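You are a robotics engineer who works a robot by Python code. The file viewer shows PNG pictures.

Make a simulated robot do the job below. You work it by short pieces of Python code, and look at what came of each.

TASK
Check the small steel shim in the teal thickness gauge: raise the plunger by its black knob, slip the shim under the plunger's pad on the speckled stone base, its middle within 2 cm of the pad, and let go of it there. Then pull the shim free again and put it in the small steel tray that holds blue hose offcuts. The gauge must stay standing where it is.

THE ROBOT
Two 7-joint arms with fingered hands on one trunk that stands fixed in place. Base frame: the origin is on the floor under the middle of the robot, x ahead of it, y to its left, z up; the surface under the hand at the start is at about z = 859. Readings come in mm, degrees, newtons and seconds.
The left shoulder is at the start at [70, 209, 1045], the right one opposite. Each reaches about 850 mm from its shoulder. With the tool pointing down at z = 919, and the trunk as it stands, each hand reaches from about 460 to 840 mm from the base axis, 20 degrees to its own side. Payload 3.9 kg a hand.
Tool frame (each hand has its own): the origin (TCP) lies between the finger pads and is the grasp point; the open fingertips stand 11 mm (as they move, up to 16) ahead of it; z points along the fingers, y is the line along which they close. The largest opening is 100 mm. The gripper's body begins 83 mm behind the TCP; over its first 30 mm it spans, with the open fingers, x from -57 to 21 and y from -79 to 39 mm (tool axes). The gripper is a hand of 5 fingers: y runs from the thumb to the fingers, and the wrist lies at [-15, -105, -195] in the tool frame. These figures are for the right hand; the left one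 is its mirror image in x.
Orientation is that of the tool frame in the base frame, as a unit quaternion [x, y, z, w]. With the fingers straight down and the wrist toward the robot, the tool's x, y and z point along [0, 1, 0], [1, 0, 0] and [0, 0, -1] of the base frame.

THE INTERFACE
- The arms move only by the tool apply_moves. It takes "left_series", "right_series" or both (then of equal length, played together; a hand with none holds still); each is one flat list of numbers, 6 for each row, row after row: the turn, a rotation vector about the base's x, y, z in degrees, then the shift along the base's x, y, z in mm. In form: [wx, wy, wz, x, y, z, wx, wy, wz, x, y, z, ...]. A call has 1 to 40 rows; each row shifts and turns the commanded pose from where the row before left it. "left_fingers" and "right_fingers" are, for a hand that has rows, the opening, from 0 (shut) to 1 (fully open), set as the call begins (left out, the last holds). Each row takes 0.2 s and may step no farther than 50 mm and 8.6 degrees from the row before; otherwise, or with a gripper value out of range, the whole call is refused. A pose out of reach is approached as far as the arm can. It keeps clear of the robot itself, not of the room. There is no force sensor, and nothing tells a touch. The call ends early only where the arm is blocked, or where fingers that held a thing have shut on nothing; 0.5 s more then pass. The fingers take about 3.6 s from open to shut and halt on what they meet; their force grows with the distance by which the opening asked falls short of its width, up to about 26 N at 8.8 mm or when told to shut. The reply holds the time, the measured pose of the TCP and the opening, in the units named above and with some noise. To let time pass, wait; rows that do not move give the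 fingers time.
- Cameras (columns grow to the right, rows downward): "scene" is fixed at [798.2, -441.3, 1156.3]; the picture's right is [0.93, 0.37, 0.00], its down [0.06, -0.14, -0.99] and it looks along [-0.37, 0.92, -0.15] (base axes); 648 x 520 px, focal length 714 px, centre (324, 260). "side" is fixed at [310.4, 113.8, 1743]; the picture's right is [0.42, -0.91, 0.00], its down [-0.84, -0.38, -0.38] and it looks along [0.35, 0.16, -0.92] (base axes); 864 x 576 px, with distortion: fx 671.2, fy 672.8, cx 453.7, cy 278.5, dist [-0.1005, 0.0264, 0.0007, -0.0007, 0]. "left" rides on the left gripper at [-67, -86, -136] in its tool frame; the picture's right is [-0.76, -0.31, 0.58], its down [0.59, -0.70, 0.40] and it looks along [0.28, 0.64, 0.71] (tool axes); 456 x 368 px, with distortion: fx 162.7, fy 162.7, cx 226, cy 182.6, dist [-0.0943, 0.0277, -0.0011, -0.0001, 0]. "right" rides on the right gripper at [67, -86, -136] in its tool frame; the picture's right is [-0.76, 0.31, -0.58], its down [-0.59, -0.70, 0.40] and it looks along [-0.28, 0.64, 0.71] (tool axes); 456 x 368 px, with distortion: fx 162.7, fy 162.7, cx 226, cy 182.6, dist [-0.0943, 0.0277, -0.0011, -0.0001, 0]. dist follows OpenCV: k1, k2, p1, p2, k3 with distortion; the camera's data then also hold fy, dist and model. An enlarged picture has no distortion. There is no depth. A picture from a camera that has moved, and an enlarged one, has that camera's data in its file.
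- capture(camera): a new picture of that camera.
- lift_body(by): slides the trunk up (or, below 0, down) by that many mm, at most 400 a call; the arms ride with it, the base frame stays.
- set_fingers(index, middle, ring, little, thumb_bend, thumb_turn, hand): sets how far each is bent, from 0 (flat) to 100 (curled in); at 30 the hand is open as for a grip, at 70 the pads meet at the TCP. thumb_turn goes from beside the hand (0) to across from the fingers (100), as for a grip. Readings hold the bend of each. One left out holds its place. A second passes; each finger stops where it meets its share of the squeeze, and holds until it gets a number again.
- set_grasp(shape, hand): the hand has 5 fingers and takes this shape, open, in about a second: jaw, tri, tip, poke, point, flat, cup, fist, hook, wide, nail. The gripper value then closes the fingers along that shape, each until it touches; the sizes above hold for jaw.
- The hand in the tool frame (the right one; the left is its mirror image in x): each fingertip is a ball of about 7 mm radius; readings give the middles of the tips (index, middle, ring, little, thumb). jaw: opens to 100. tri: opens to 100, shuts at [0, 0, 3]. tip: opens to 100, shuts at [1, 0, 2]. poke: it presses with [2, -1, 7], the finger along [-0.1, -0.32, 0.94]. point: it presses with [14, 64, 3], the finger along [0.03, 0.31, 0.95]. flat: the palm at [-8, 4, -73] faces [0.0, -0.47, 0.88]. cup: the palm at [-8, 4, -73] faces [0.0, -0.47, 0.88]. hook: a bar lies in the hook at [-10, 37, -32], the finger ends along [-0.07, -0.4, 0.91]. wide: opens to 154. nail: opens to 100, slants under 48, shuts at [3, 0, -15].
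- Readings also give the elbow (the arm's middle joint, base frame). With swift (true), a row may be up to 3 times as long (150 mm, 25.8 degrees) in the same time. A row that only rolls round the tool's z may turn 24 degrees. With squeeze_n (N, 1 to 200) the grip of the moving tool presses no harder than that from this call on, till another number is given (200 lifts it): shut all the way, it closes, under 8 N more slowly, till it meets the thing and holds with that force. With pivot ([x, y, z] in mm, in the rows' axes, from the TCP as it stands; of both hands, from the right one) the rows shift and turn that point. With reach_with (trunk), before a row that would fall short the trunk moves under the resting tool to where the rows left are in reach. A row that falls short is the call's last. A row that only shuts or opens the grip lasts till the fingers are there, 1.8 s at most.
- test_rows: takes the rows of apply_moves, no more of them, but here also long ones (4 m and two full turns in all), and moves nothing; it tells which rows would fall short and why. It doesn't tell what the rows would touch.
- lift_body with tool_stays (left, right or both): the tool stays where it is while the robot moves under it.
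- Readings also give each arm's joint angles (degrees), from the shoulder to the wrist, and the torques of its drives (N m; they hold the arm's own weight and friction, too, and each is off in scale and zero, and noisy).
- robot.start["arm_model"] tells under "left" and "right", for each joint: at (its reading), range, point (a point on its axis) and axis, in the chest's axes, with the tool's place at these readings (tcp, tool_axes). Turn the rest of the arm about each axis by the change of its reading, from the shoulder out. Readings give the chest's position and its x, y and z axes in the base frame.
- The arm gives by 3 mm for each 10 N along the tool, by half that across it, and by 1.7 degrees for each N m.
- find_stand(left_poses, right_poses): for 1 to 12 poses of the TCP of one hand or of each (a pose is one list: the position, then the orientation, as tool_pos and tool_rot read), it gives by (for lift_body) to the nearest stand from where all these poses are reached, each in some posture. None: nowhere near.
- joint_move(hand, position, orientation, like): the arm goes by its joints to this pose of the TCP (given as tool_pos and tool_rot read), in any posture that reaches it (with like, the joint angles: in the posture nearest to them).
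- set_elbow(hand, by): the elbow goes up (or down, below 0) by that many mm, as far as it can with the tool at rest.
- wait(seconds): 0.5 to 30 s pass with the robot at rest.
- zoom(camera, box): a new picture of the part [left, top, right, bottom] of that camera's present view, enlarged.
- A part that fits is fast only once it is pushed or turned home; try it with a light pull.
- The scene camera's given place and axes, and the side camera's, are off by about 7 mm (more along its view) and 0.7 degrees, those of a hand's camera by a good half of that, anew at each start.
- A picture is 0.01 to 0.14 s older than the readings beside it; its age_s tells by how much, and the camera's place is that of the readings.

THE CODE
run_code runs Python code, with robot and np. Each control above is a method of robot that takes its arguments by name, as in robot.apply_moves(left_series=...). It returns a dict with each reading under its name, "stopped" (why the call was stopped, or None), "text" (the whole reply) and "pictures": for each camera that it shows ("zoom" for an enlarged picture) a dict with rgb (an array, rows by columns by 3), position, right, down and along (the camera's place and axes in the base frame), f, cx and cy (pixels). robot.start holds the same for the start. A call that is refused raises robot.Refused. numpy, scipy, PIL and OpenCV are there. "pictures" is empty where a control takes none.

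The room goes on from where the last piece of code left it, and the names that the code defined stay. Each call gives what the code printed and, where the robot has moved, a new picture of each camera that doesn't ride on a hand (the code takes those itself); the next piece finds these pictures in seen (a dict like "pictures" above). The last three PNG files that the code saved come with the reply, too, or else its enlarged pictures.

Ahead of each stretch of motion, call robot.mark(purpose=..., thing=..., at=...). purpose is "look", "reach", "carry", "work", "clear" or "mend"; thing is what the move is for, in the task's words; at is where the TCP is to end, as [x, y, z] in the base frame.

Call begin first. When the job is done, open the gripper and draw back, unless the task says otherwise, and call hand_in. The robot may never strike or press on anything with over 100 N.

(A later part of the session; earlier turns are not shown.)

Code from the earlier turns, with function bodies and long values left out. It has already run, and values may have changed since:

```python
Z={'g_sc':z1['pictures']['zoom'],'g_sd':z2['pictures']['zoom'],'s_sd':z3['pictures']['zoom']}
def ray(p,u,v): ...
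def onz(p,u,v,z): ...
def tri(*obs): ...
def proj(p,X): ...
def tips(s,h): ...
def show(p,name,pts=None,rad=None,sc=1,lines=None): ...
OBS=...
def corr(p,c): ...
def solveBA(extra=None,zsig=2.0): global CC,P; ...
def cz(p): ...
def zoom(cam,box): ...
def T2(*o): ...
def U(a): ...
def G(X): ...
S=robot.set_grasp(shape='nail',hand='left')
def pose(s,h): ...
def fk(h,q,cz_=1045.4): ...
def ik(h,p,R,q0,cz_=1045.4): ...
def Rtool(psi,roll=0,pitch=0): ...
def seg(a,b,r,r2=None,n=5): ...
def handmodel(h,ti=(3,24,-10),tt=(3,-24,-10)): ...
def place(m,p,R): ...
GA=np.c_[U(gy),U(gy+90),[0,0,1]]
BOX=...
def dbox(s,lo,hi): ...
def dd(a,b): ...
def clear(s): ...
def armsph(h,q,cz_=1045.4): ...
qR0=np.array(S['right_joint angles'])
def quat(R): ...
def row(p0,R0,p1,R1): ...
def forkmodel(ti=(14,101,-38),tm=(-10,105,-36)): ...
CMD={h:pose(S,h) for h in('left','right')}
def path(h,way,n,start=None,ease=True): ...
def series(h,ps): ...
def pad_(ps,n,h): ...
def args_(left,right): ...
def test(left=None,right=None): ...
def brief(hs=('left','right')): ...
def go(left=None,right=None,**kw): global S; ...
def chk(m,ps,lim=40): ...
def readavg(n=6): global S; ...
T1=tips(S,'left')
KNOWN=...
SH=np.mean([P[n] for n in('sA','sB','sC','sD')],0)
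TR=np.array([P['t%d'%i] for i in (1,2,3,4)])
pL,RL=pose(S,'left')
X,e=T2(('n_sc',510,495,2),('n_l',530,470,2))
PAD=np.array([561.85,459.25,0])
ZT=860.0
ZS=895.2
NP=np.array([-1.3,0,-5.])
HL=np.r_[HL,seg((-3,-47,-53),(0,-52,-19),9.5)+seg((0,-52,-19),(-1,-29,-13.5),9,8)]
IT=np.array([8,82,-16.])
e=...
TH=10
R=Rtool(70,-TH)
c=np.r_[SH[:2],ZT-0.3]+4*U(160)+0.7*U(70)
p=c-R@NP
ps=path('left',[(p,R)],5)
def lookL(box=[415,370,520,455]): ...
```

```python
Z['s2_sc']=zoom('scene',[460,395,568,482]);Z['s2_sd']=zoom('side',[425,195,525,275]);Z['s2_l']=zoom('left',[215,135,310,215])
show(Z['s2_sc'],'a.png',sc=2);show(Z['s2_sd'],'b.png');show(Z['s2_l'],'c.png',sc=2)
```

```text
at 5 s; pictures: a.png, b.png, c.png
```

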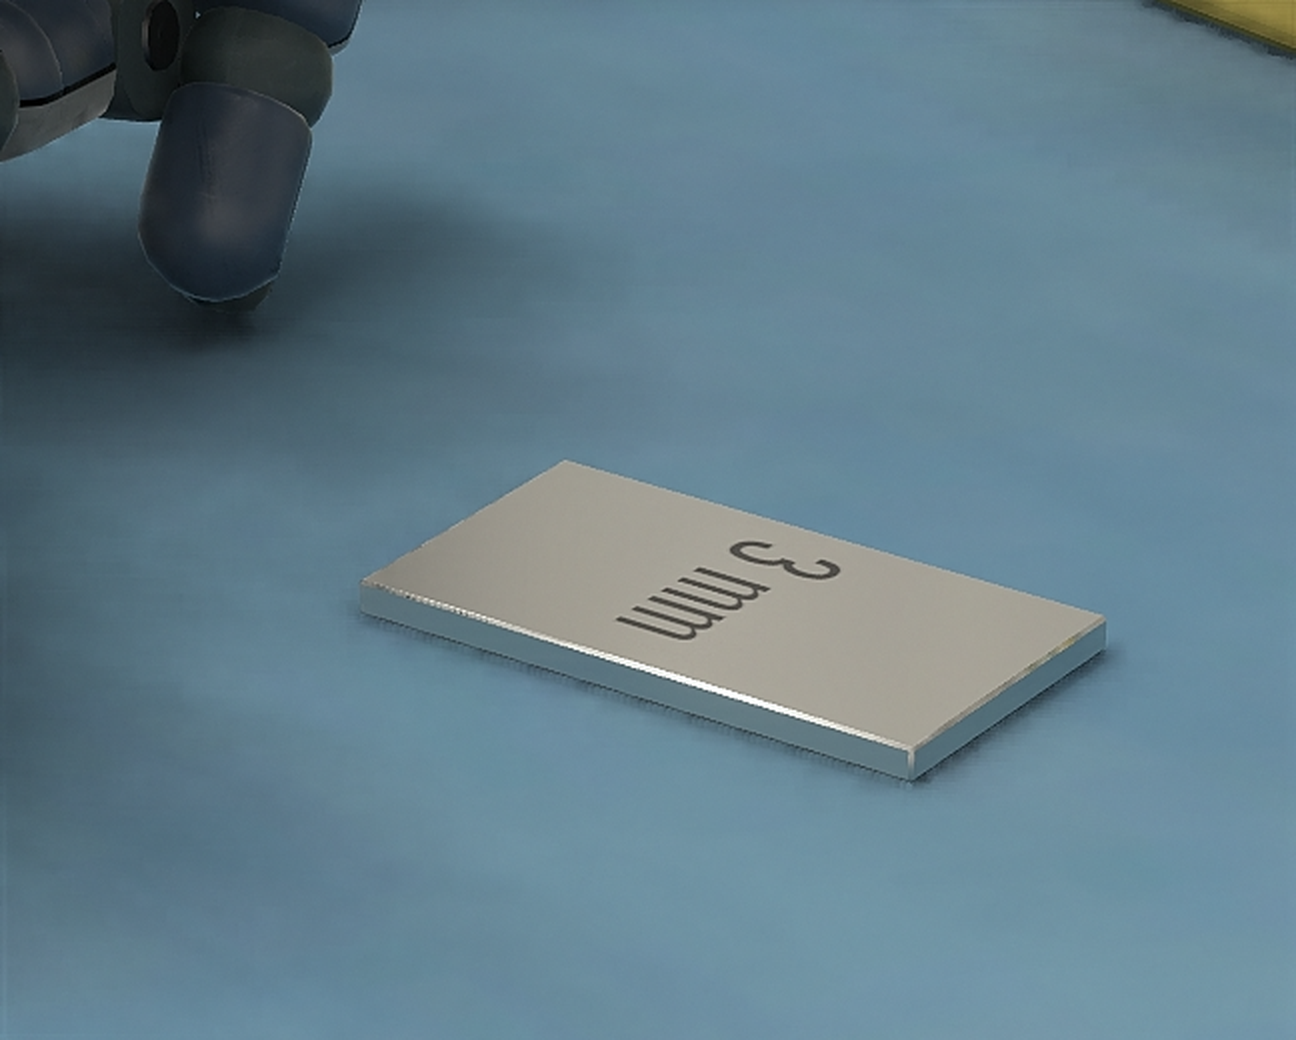

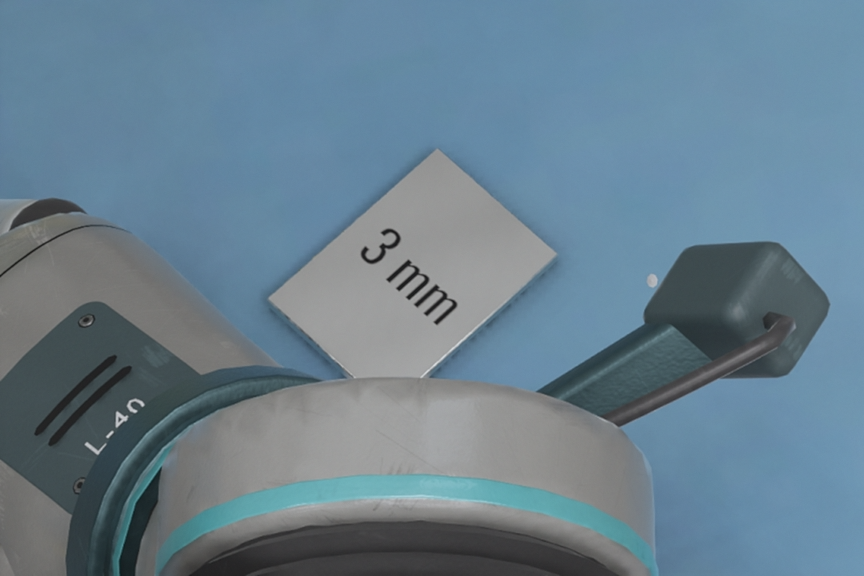

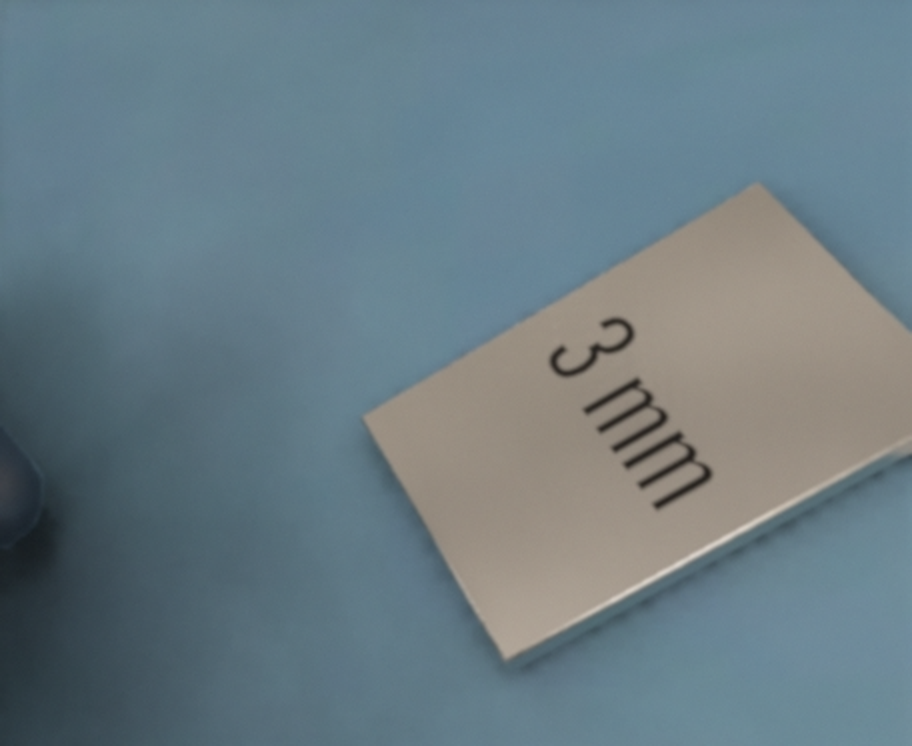

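```python
Q={}
for n,o in {'A':[('s2_sc',912,749,2),('s2_sd',558,255,1)],'B':[('s2_sc',1104,617,2),('s2_sd',437,148,1),('s2_l',758,181,2)],
 'C':[('s2_sc',566,460,2),('s2_sd',267,299,1),('s2_l',361,418,2)],'D':[('s2_sc',361,581,2),('s2_l',507,659,2)]}.items():
    X,e=T2(*o);Q[n]=X;print(n,X,e,[onz(cz(Z[k]),u/s,v/s,863.1)[:2] for k,u,v,s in o])
SH2=np.mean(list(Q.values()),0);yaw2=np.degrees(np.arctan2(*(Q['B']+Q['A']-Q['C']-Q['D'])[1::-1]));print(SH2,yaw2,SH2-SH)
R=Rtool(yaw2+90,-TH);c=np.r_[SH2[:2],ZT-1.3]+4*U(yaw2+180);p=c-R@NP
p0=CMD['left'][0]
ps=path('left',[(p0+0.2*(p-p0)+[0,0,10],R),(p+0.15*(p0-p)+[0,0,10],R),(p,R)],7);chk(HL,ps);test(left=ps)
```

```text
A [740.9 242.5 863.1] [0.2 0.2] [array([741.1, 242.7]), array([740.7, 242.4])]
B [753.  275.8 863. ] [0.3 0.7 0.9] [array([753.2, 274.9]), array([752.9, 275. ]), array([752.9, 276.8])]
C [706.4 293.1 863.1] [0.5 0.6 0.9] [array([706.9, 292.6]), array([706.5, 292.5]), array([705.9, 293.9])]
D [694.2 261.7 862.4] [0.1 0.1] [array([694.6, 260.1]), array([693.9, 261.3])]
[723.6 268.3 862.9] -21.36743664404271 [ 56.9 -23.2  -0.2]
{'tray': np.float64(2.1)}
['every row is in reach']
at 5 s; pictures: scene, side
```

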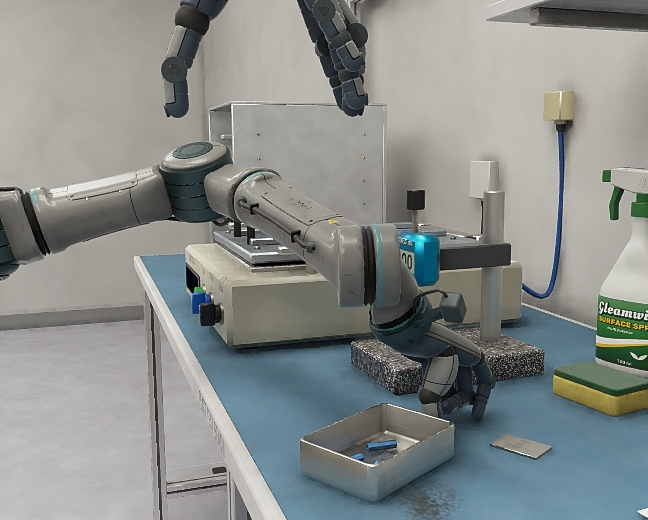

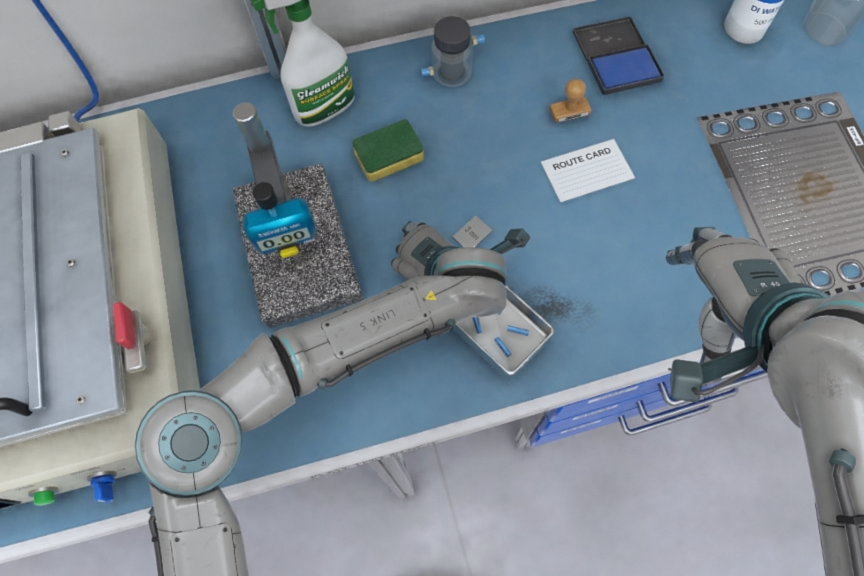

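```python
R=Rtool(69.5,-TH);c=np.array([723.7,267.9,ZT-2.0])+3.5*U(159.5);p=c-R@NP
ps=path('left',[(p0+0.25*(p-p0)+[0,0,9]+2*U(70),R),(p+0.15*(p0-p)+[0,0,10],R),(p,R)],7);chk(HL,ps)
robot.mark(purpose='mend',thing='small steel shim',at=p.tolist())
go(left=ps)
a,b=lookL([460,385,568,472]);print(tips(S,'left')[[0,4]])
```

```text
{'tray': np.float64(3.9)}
["left joints allow a turn about the tool's z of: [140.0, -30.0]"]
left t 7.1 pos [717.3 267.8 855.3] err [-2.7 -1.5  2.4] [-0.1  0.1 -0.2] gap 44.4 [61.0, 91.0, 94.0, 96.0, 42.0, 100.0] 
  tips [[-1.5, 28.9, -13.5], [8.8, -10.8, -32.6], [23.5, -16.4, -41.6], [32.4, -16.3, -48.4], [-0.8, -29.3, -13.3]] 
  q [105.1, 28.2, 62.0, 62.2, -79.3, -93.1, 137.3] tau [19.95, -1.52, 5.4, -2.29, -0.62, -0.24, -0.04] elbow [327.7, 322.5, 1100.1] [-0.2, 0.5, 1045.0]
[[726.7 295.2 868.8]
 [705.5 241.  868.6]]
at 7 s; pictures: scene, side, a.png, b.png
```

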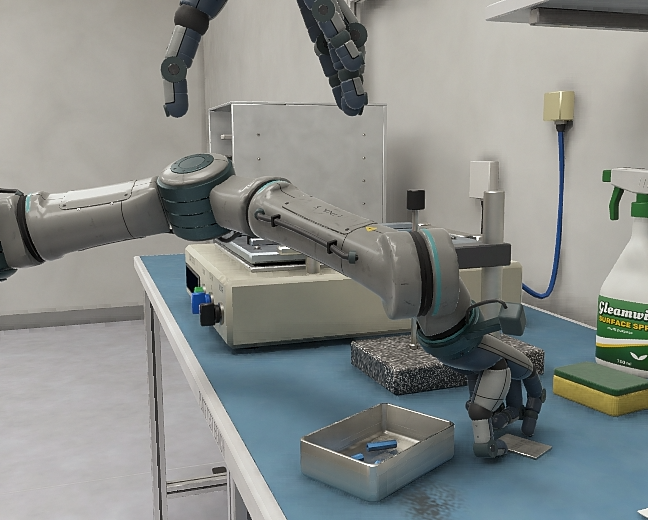

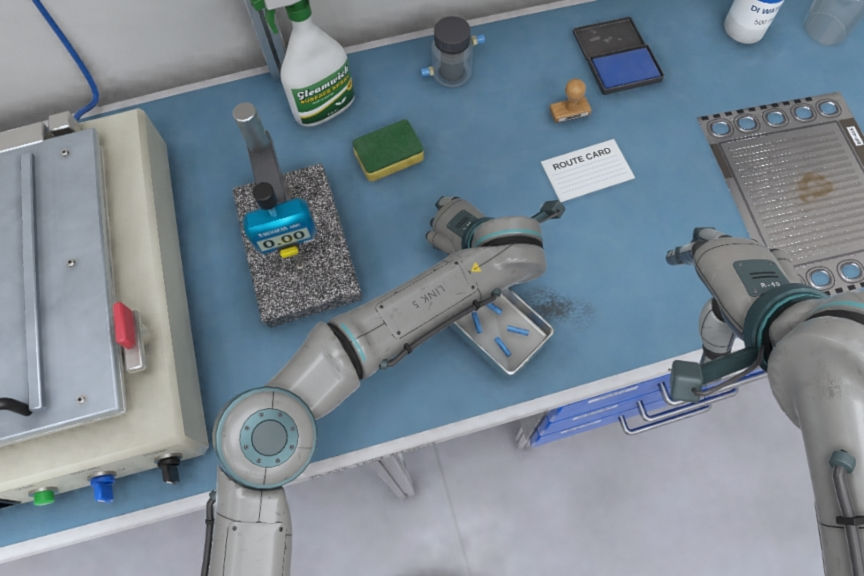

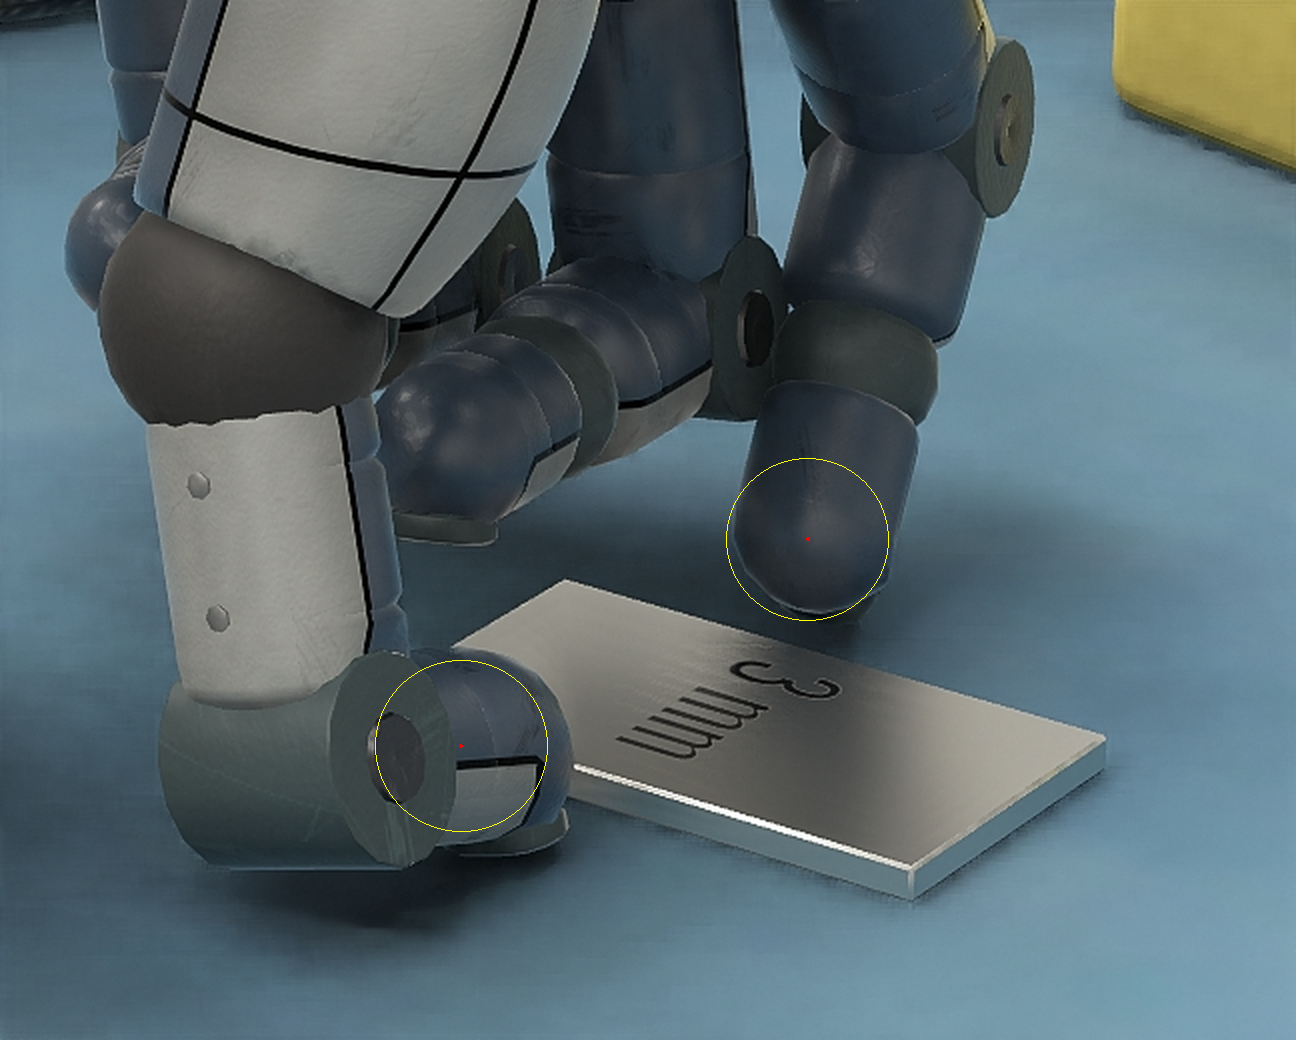

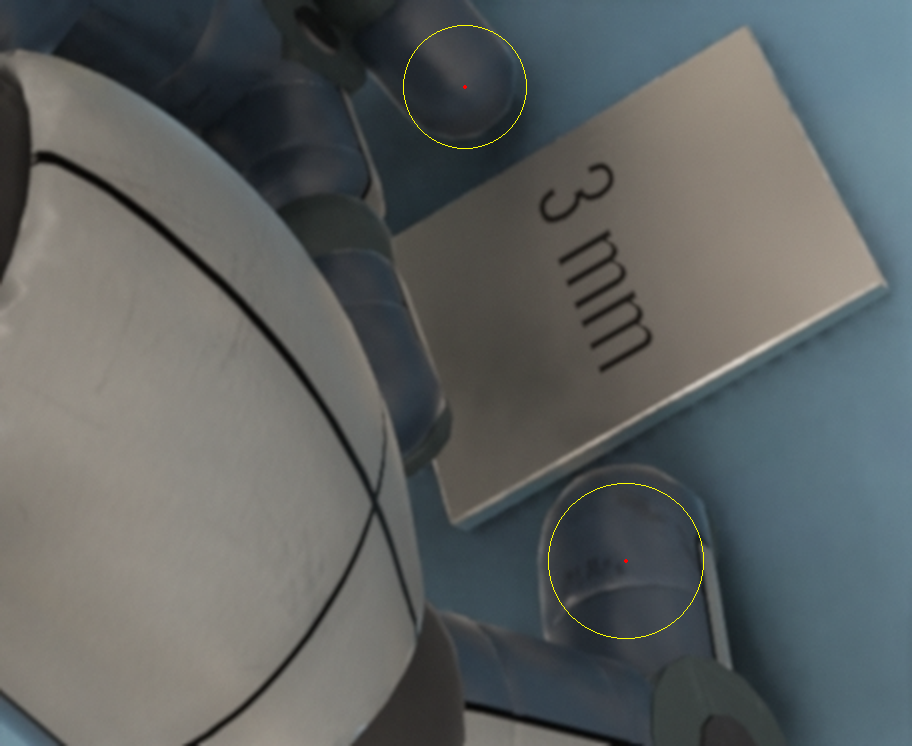

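```python
p,R=CMD['left']
p1=p+[0,0,-1.2]+2.5*U(-20.5)+1*U(70)
robot.mark(purpose='reach',thing='small steel shim',at=p1.tolist())
go(left=[(p1,R)])
go(left=[(p1,R)],left_fingers=0.0,squeeze_n=5)
a,b=lookL([460,385,568,472]);print(tips(S,'left')[[0,4]])
```

```text
["left joints allow a turn about the tool's z of: [140.0, -30.0]"]
left t 7.5 pos [721.8 268.2 855.2] err [-0.9 -1.1  3.5] [-0.2 -0.  -0.2] gap 44.4 [61.0, 91.0, 94.0, 96.0, 42.0, 100.0] 
  tips [[-1.5, 28.9, -13.5], [8.8, -10.8, -32.6], [23.5, -16.4, -41.6], [32.4, -16.3, -48.4], [0.1, -28.9, -13.5]] 
  q [104.8, 27.7, 62.1, 61.1, -79.2, -92.8, 136.6] tau [19.47, -2.0, 5.4, -2.84, -0.65, -0.11, -0.06] elbow [331.4, 320.0, 1100.4] [-0.6, 0.4, 1045.0]
["left joints allow a turn about the tool's z of: [140.0, -30.0]"]
left t 8.8 pos [721.2 268.7 852.8] err [-1.5 -0.6  1.1] [ 0.1 -0.  -0.1] gap 29.0 [71.0, 94.0, 96.0, 99.0, 47.0, 100.0] 
  tips [[-3.0, 21.5, -15.1], [7.8, -14.1, -36.9], [23.5, -18.1, -44.8], [32.0, -18.2, -52.7], [-3.1, -22.2, -15.1]] 
  q [104.7, 27.5, 62.0, 60.9, -79.4, -92.7, 136.7] tau [20.53, -1.61, 5.57, -1.97, -0.36, -0.13, -0.06] elbow [332.1, 318.2, 1098.0] [-0.2, 0.6, 1044.9]
[[729.1 288.7 868.2]
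 [713.8 247.7 868.2]]
at 9 s; pictures: scene, side, a.png, b.png
```

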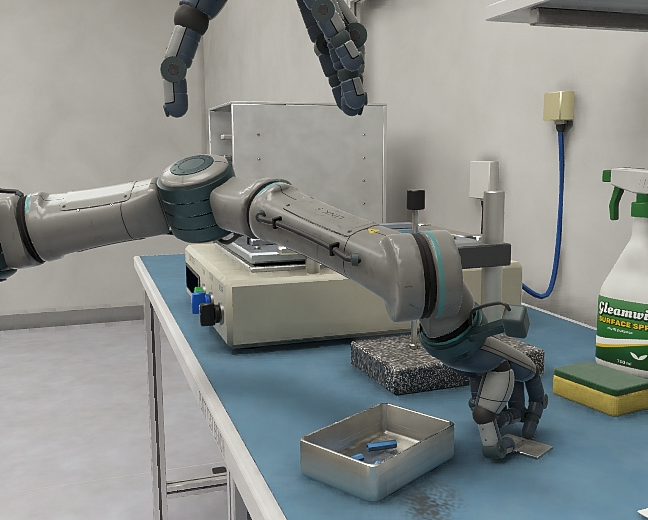

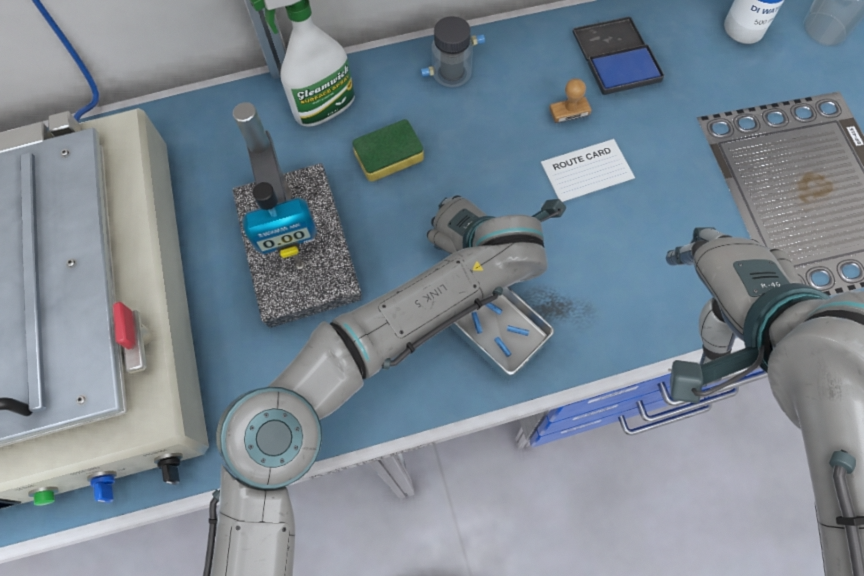

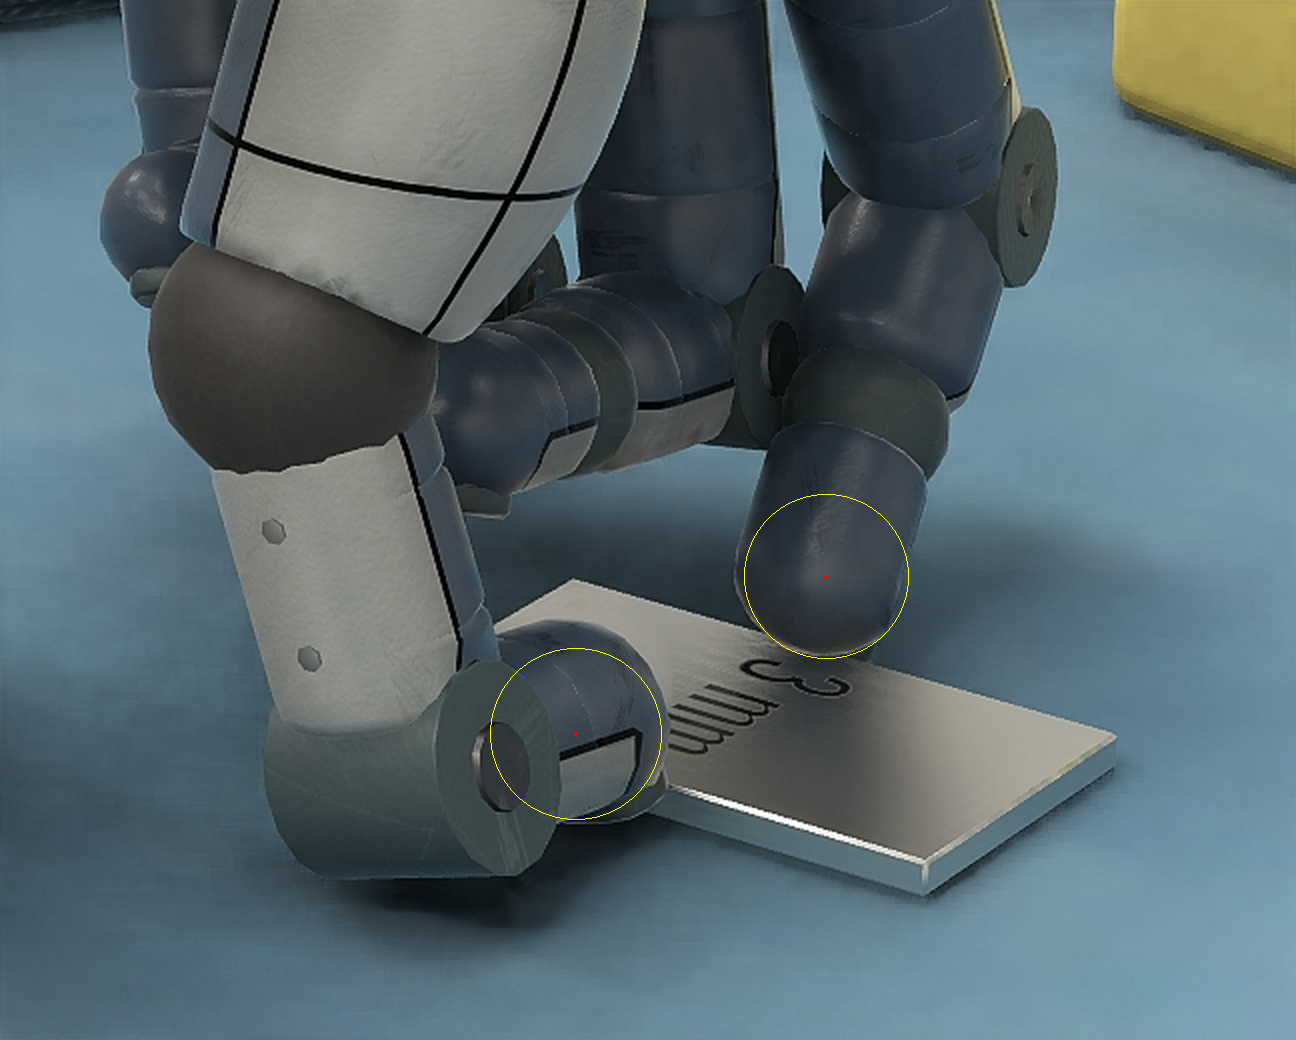

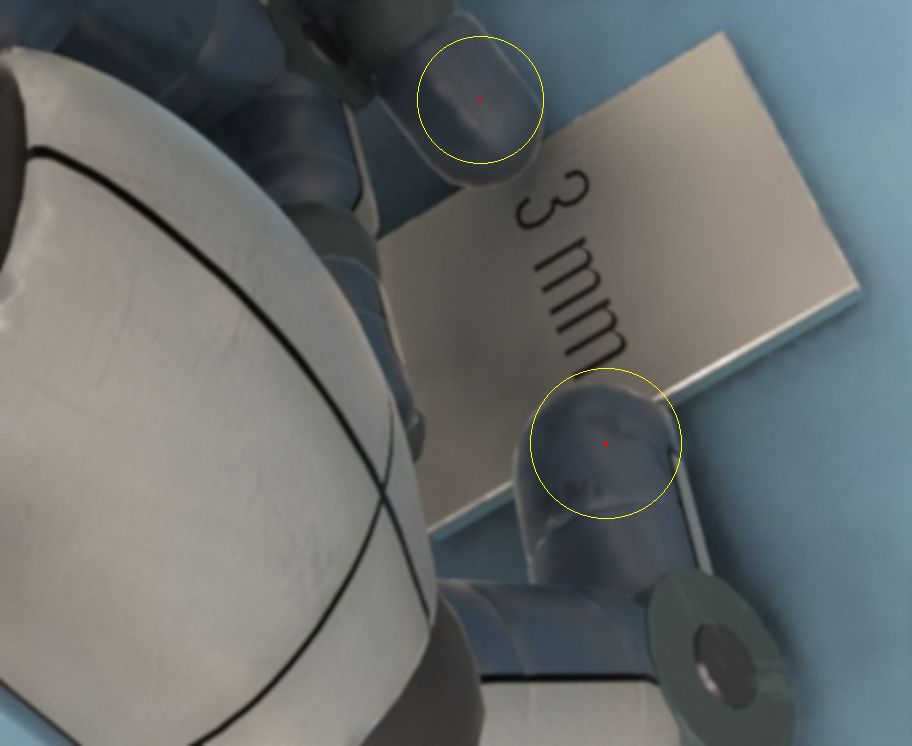

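```python
p,R=CMD['left'];PICKZ=S['left_tool_pos'][2]
robot.mark(purpose='carry',thing='small steel shim',at=[503,465,888])
go(left=[(p+[0,0,z],R) for z in (5,13,21,29)])
a,b=lookL([460,365,568,452]);print(tips(S,'left')[[0,4]])
```

```text
["left joints allow a turn about the tool's z of: [140.0, -30.0]"]
left t 10.2 pos [722.9 270.2 880.7] err [0.2 0.9 0. ] [-0.1 -0.  -0.1] gap 27.5 [71.0, 97.0, 98.0, 100.0, 47.0, 100.0] 
  tips [[-3.4, 21.4, -13.5], [8.1, -13.7, -42.0], [23.8, -17.9, -48.8], [32.7, -17.5, -56.6], [-3.2, -21.8, -15.0]] 
  q [107.3, 27.4, 62.0, 60.3, -76.7, -94.8, 135.4] tau [22.17, -1.63, 5.8, -2.85, -0.76, -0.3, -0.06] elbow [331.6, 315.4, 1109.0] [0.3, -0.3, 1044.3]
[[731.4 289.9 894.6]
 [715.7 249.6 896. ]]
at 10 s; pictures: scene, side, a.png, b.png
```

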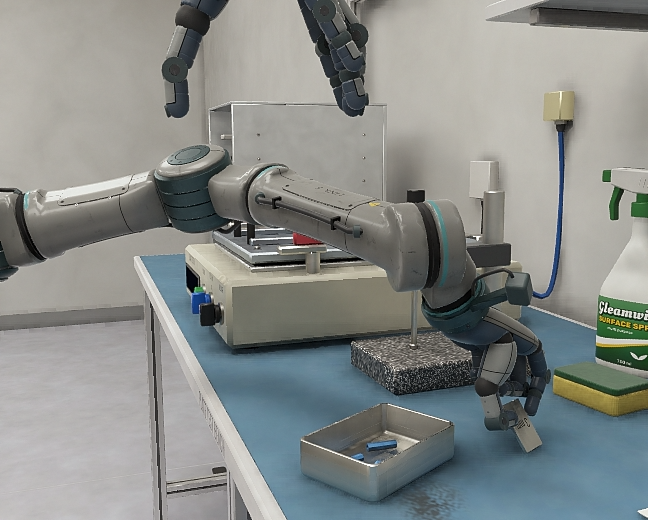

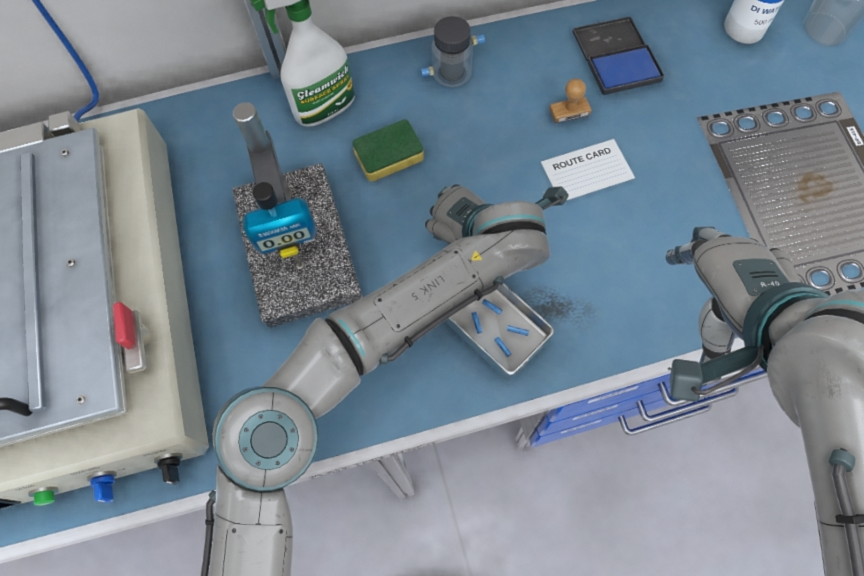

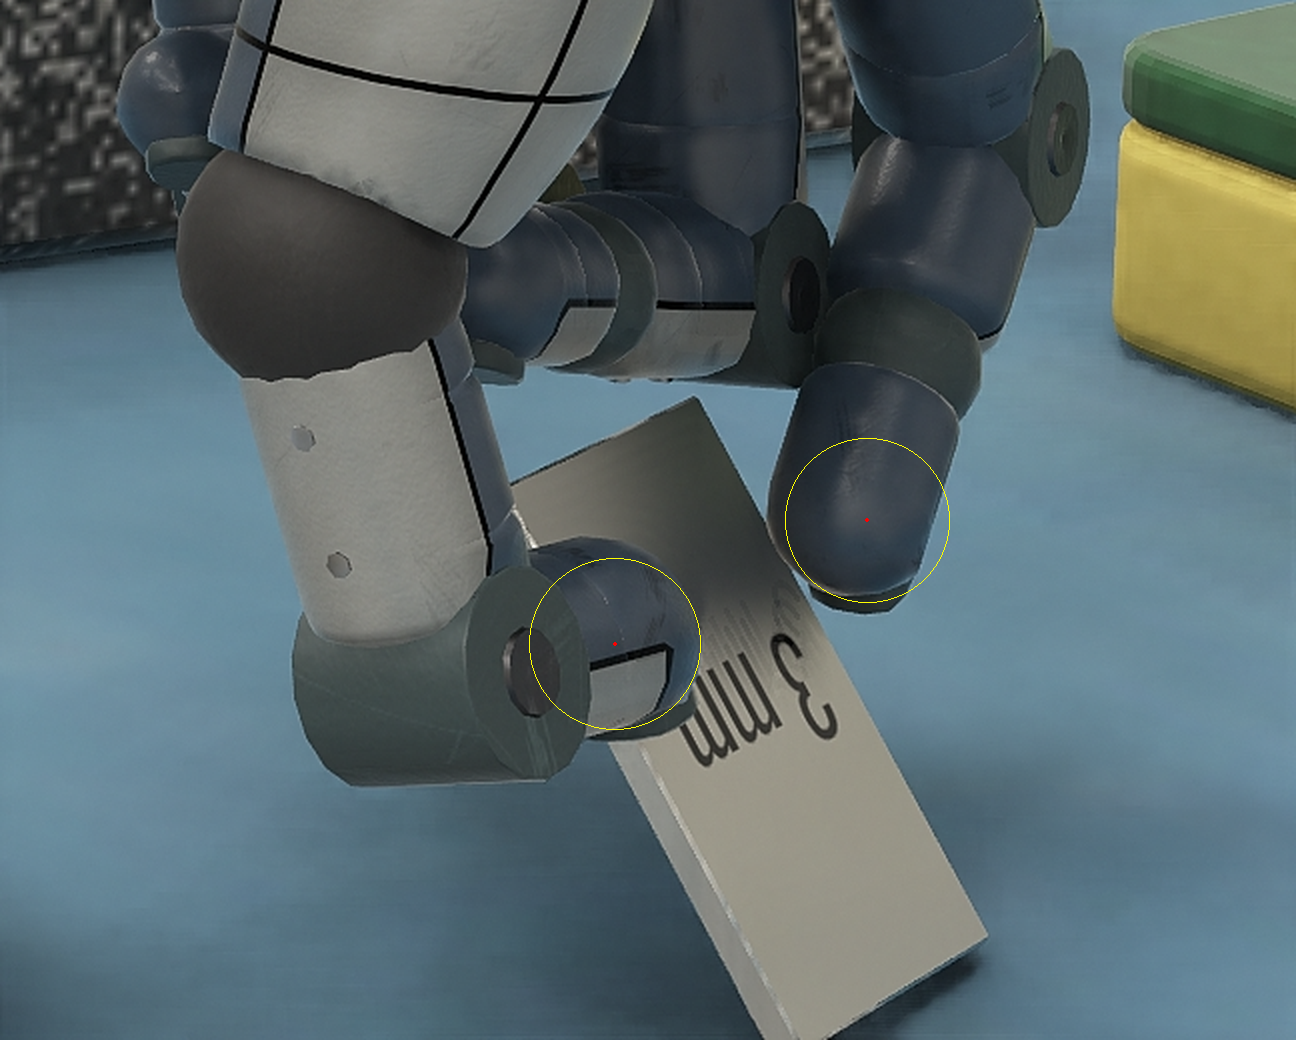

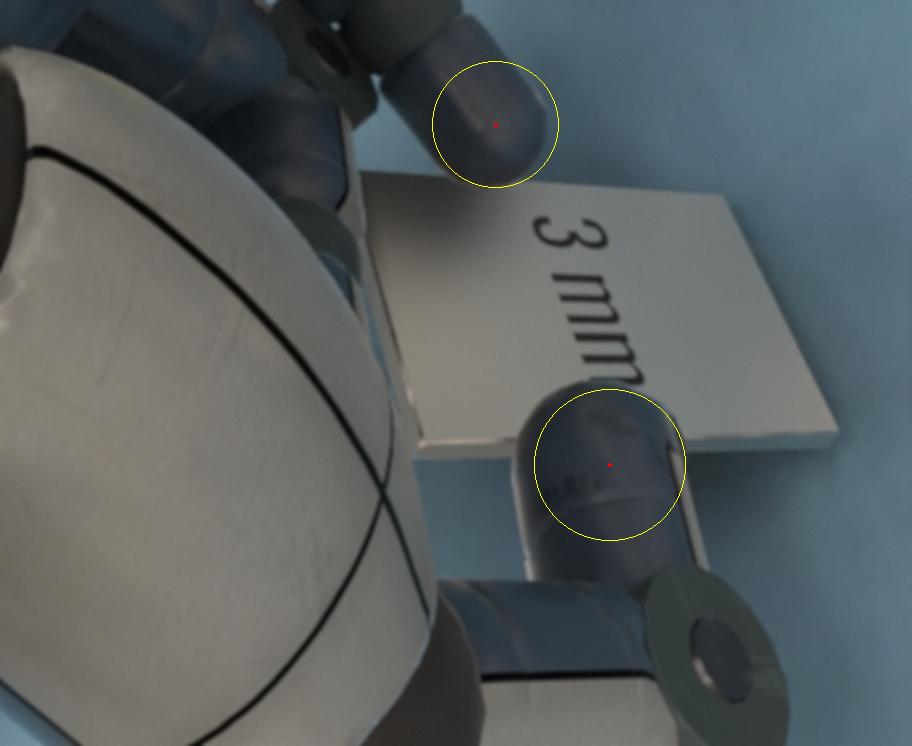

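```python
Z['k_sc'],Z['k_l']=a,b
Z['k2_sc']=zoom('scene',[480,385,570,460]);show(Z['k2_sc'],'a.png',sc=2)
B_,e=T2(('k_sc',988,936,2),('k_l',724,195,2));print(B_,e)
C_,e=T2(('k_sc',696,397,2),('k_l',356,170,2));print(C_,e,np.linalg.norm(B_-C_),np.degrees(np.arcsin((C_-B_)[2]/50)))
D_,e=T2(('k_sc',507,487,2),('k_l',424,439,2));print(D_,e)
c=zoom('right',[115,125,175,170]);show(cz(c),'c.png',sc=2.5)
```

```text
[743.7 282.5 862.1] [0.4 0.4]
[717.1 293.  902.6] [0.5 0.5] 49.550638536169544 54.0568534678489
[705.4 261.6 903.8] [0.2 0.2]
at 10 s; pictures: a.png, c.png
```

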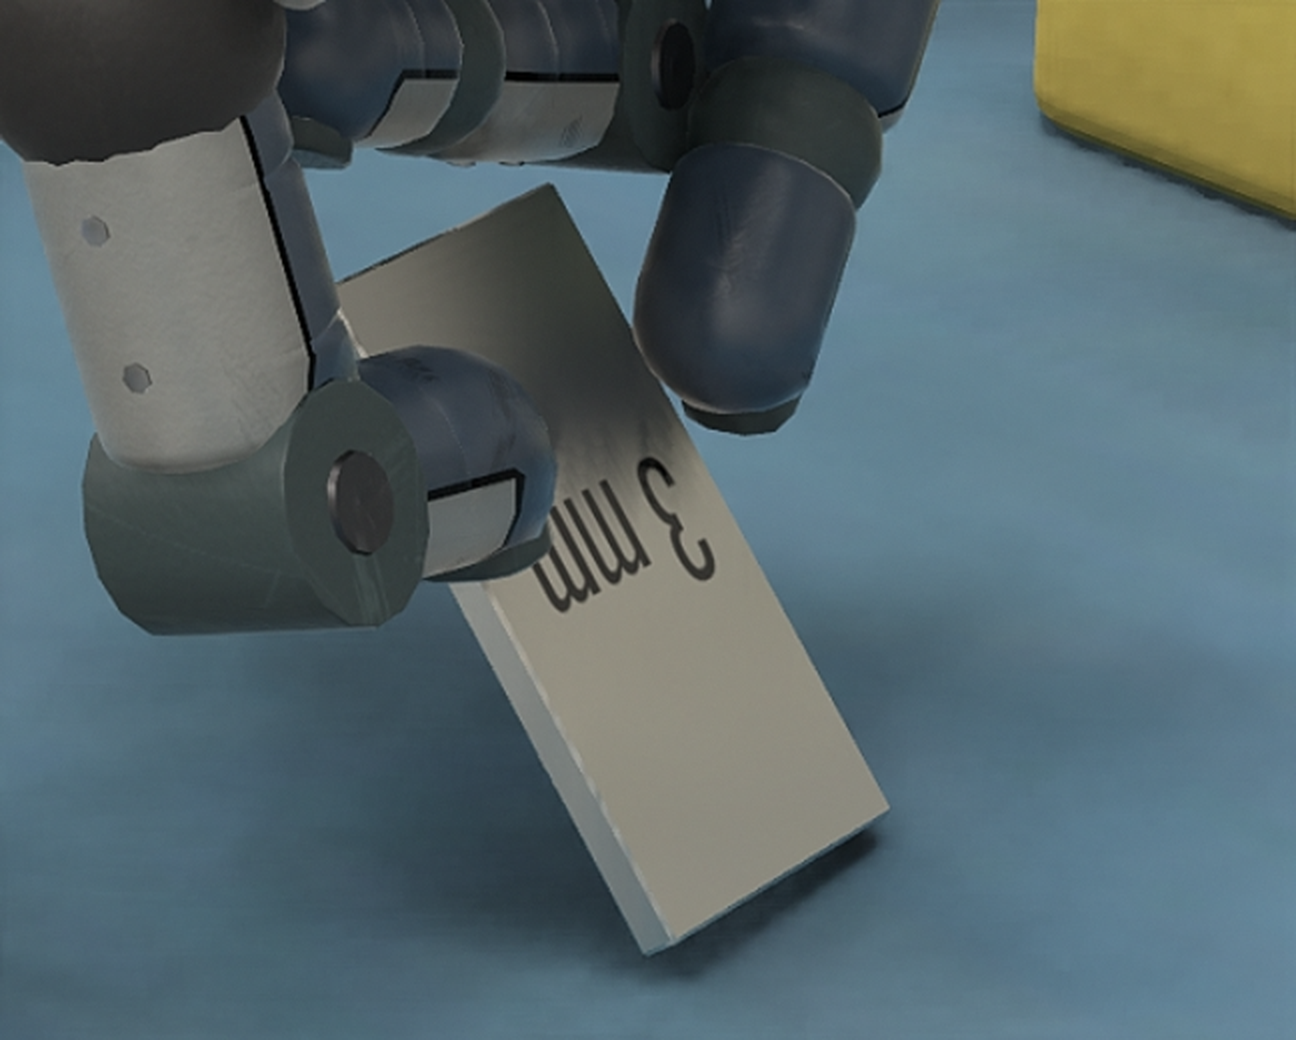

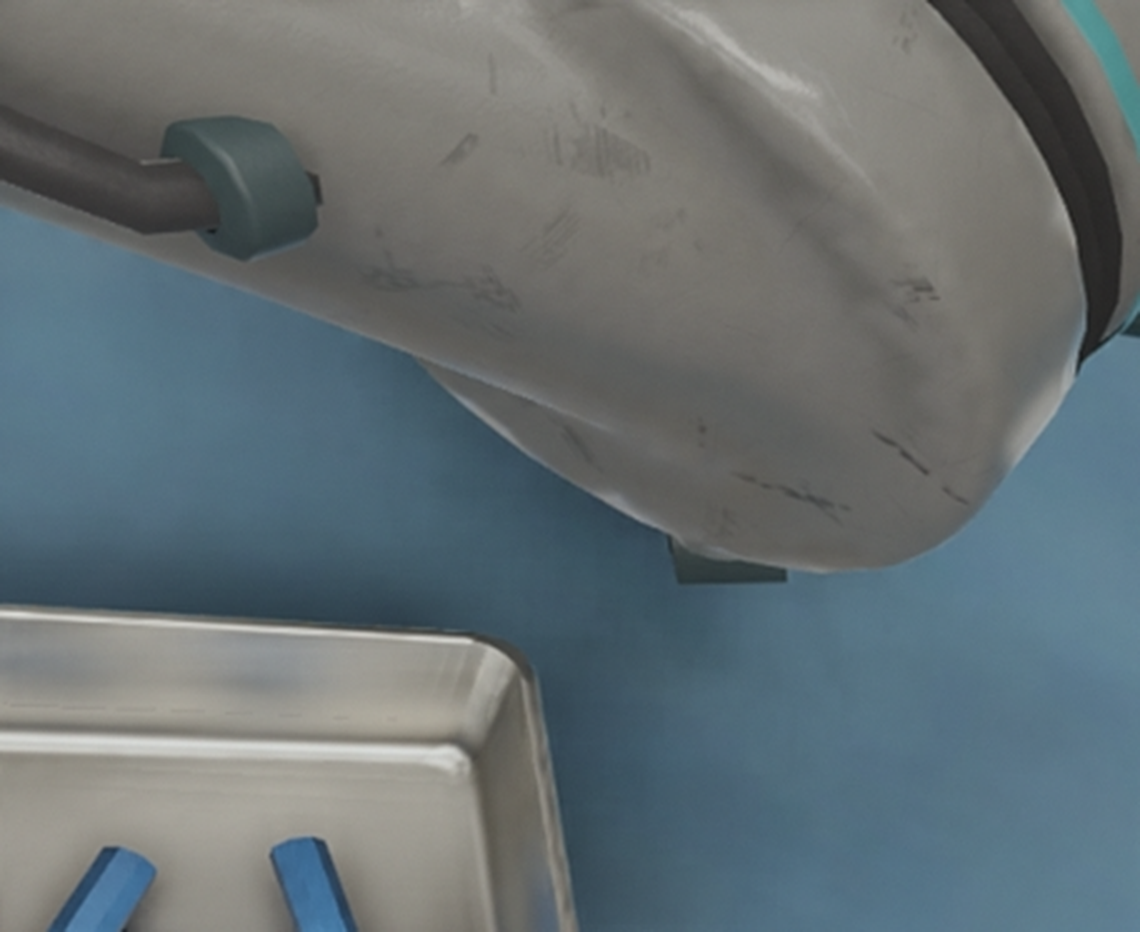

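```python
p,R=CMD['left'];PV=np.array([2.3,0,-7.]);pv=p+R@PV;ax=U(-20.8)
hinge=pv+34.6*np.cos(np.radians(54))*ax-[0,0,28.0]
ps=[]
for t in (0.15,0.4,0.65,0.87,1.0):
    an=np.radians(54*(1-t));Rt=Rtool(69.5,-10+7*t)
    ps.append((hinge-34.6*np.cos(an)*ax+[0,0,34.6*np.sin(an)]-Rt@PV,Rt))
print([x[0] for x in ps])
R0_=Rtool(69.3,0);NC=np.array([-3,0,0.])
pg=np.array([712.3,276.5,851.0])-R0_@NC
robot.mark(purpose='mend',thing='small steel shim',at=pg.tolist())
go(left=ps)
pe,Re=ps[-1]
go(left=[(pe+[0,0,1],Re),(pe+[0,0,2],Rtool(69.4,-1.5)),(pg+[0,0,3.3],R0_),(pg,R0_)],left_fingers=0.40)
a,b=lookL([450,380,558,467]);print(tips(S,'left')[[0,4]])
```

```text
[array([719.1, 270.7, 877.4]), array([714.1, 272.6, 871. ]), array([710.6, 273.9, 863.6]), array([709. , 274.6, 856.5]), array([708.6, 274.7, 852.3])]
STOPPED stopped in row 5 (left hand): the held thing left the tool; the commanded pose is now the measured one
["left joints allow a turn about the tool's z of: [130.0, -20.0]", 'stopped in row 5 (left hand): the held thing left the tool; the commanded pose is now the measured one']
left t 11.5 pos [707.9 274.4 855.8] err [-0.7 -0.3  3.5] [-0.  -0.  -0.1] gap 16.8 [75.0, 92.0, 94.0, 96.0, 53.0, 100.0] 
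  tips [[-2.8, 14.2, -15.1], [7.4, -11.7, -33.4], [22.7, -17.3, -41.0], [33.1, -16.5, -48.5], [-2.1, -16.8, -15.0]] 
  q [104.2, 25.4, 62.5, 56.9, -74.1, -99.8, 133.2] tau [20.53, -1.78, 4.96, -2.89, -0.47, -0.49, -0.11] elbow [338.4, 309.3, 1095.3] [-0.5, -1.3, 1044.9]
["left joints allow a turn about the tool's z of: [130.0, -20.0]"]
left t 12.7 pos [709.7 278.5 854.6] err [0.2 0.9 3.6] [ 0.1  0.1 -0. ] gap 41.6 [64.0, 91.0, 94.0, 96.0, 44.0, 100.0] 
  tips [[-1.8, 28.0, -14.2], [7.4, -11.0, -33.0], [22.1, -16.1, -41.2], [33.1, -16.5, -48.5], [-1.3, -26.3, -14.0]] 
  q [102.9, 22.5, 62.5, 51.5, -72.0, -101.9, 130.0] tau [21.29, -1.09, 4.53, -2.59, -0.62, -0.36, -0.04] elbow [342.6, 295.7, 1095.7] [-0.4, -1.2, 1044.8]
[[721.3 304.  868.8]
 [701.6 253.4 868.6]]
at 13 s; pictures: scene, side, a.png, b.png
```

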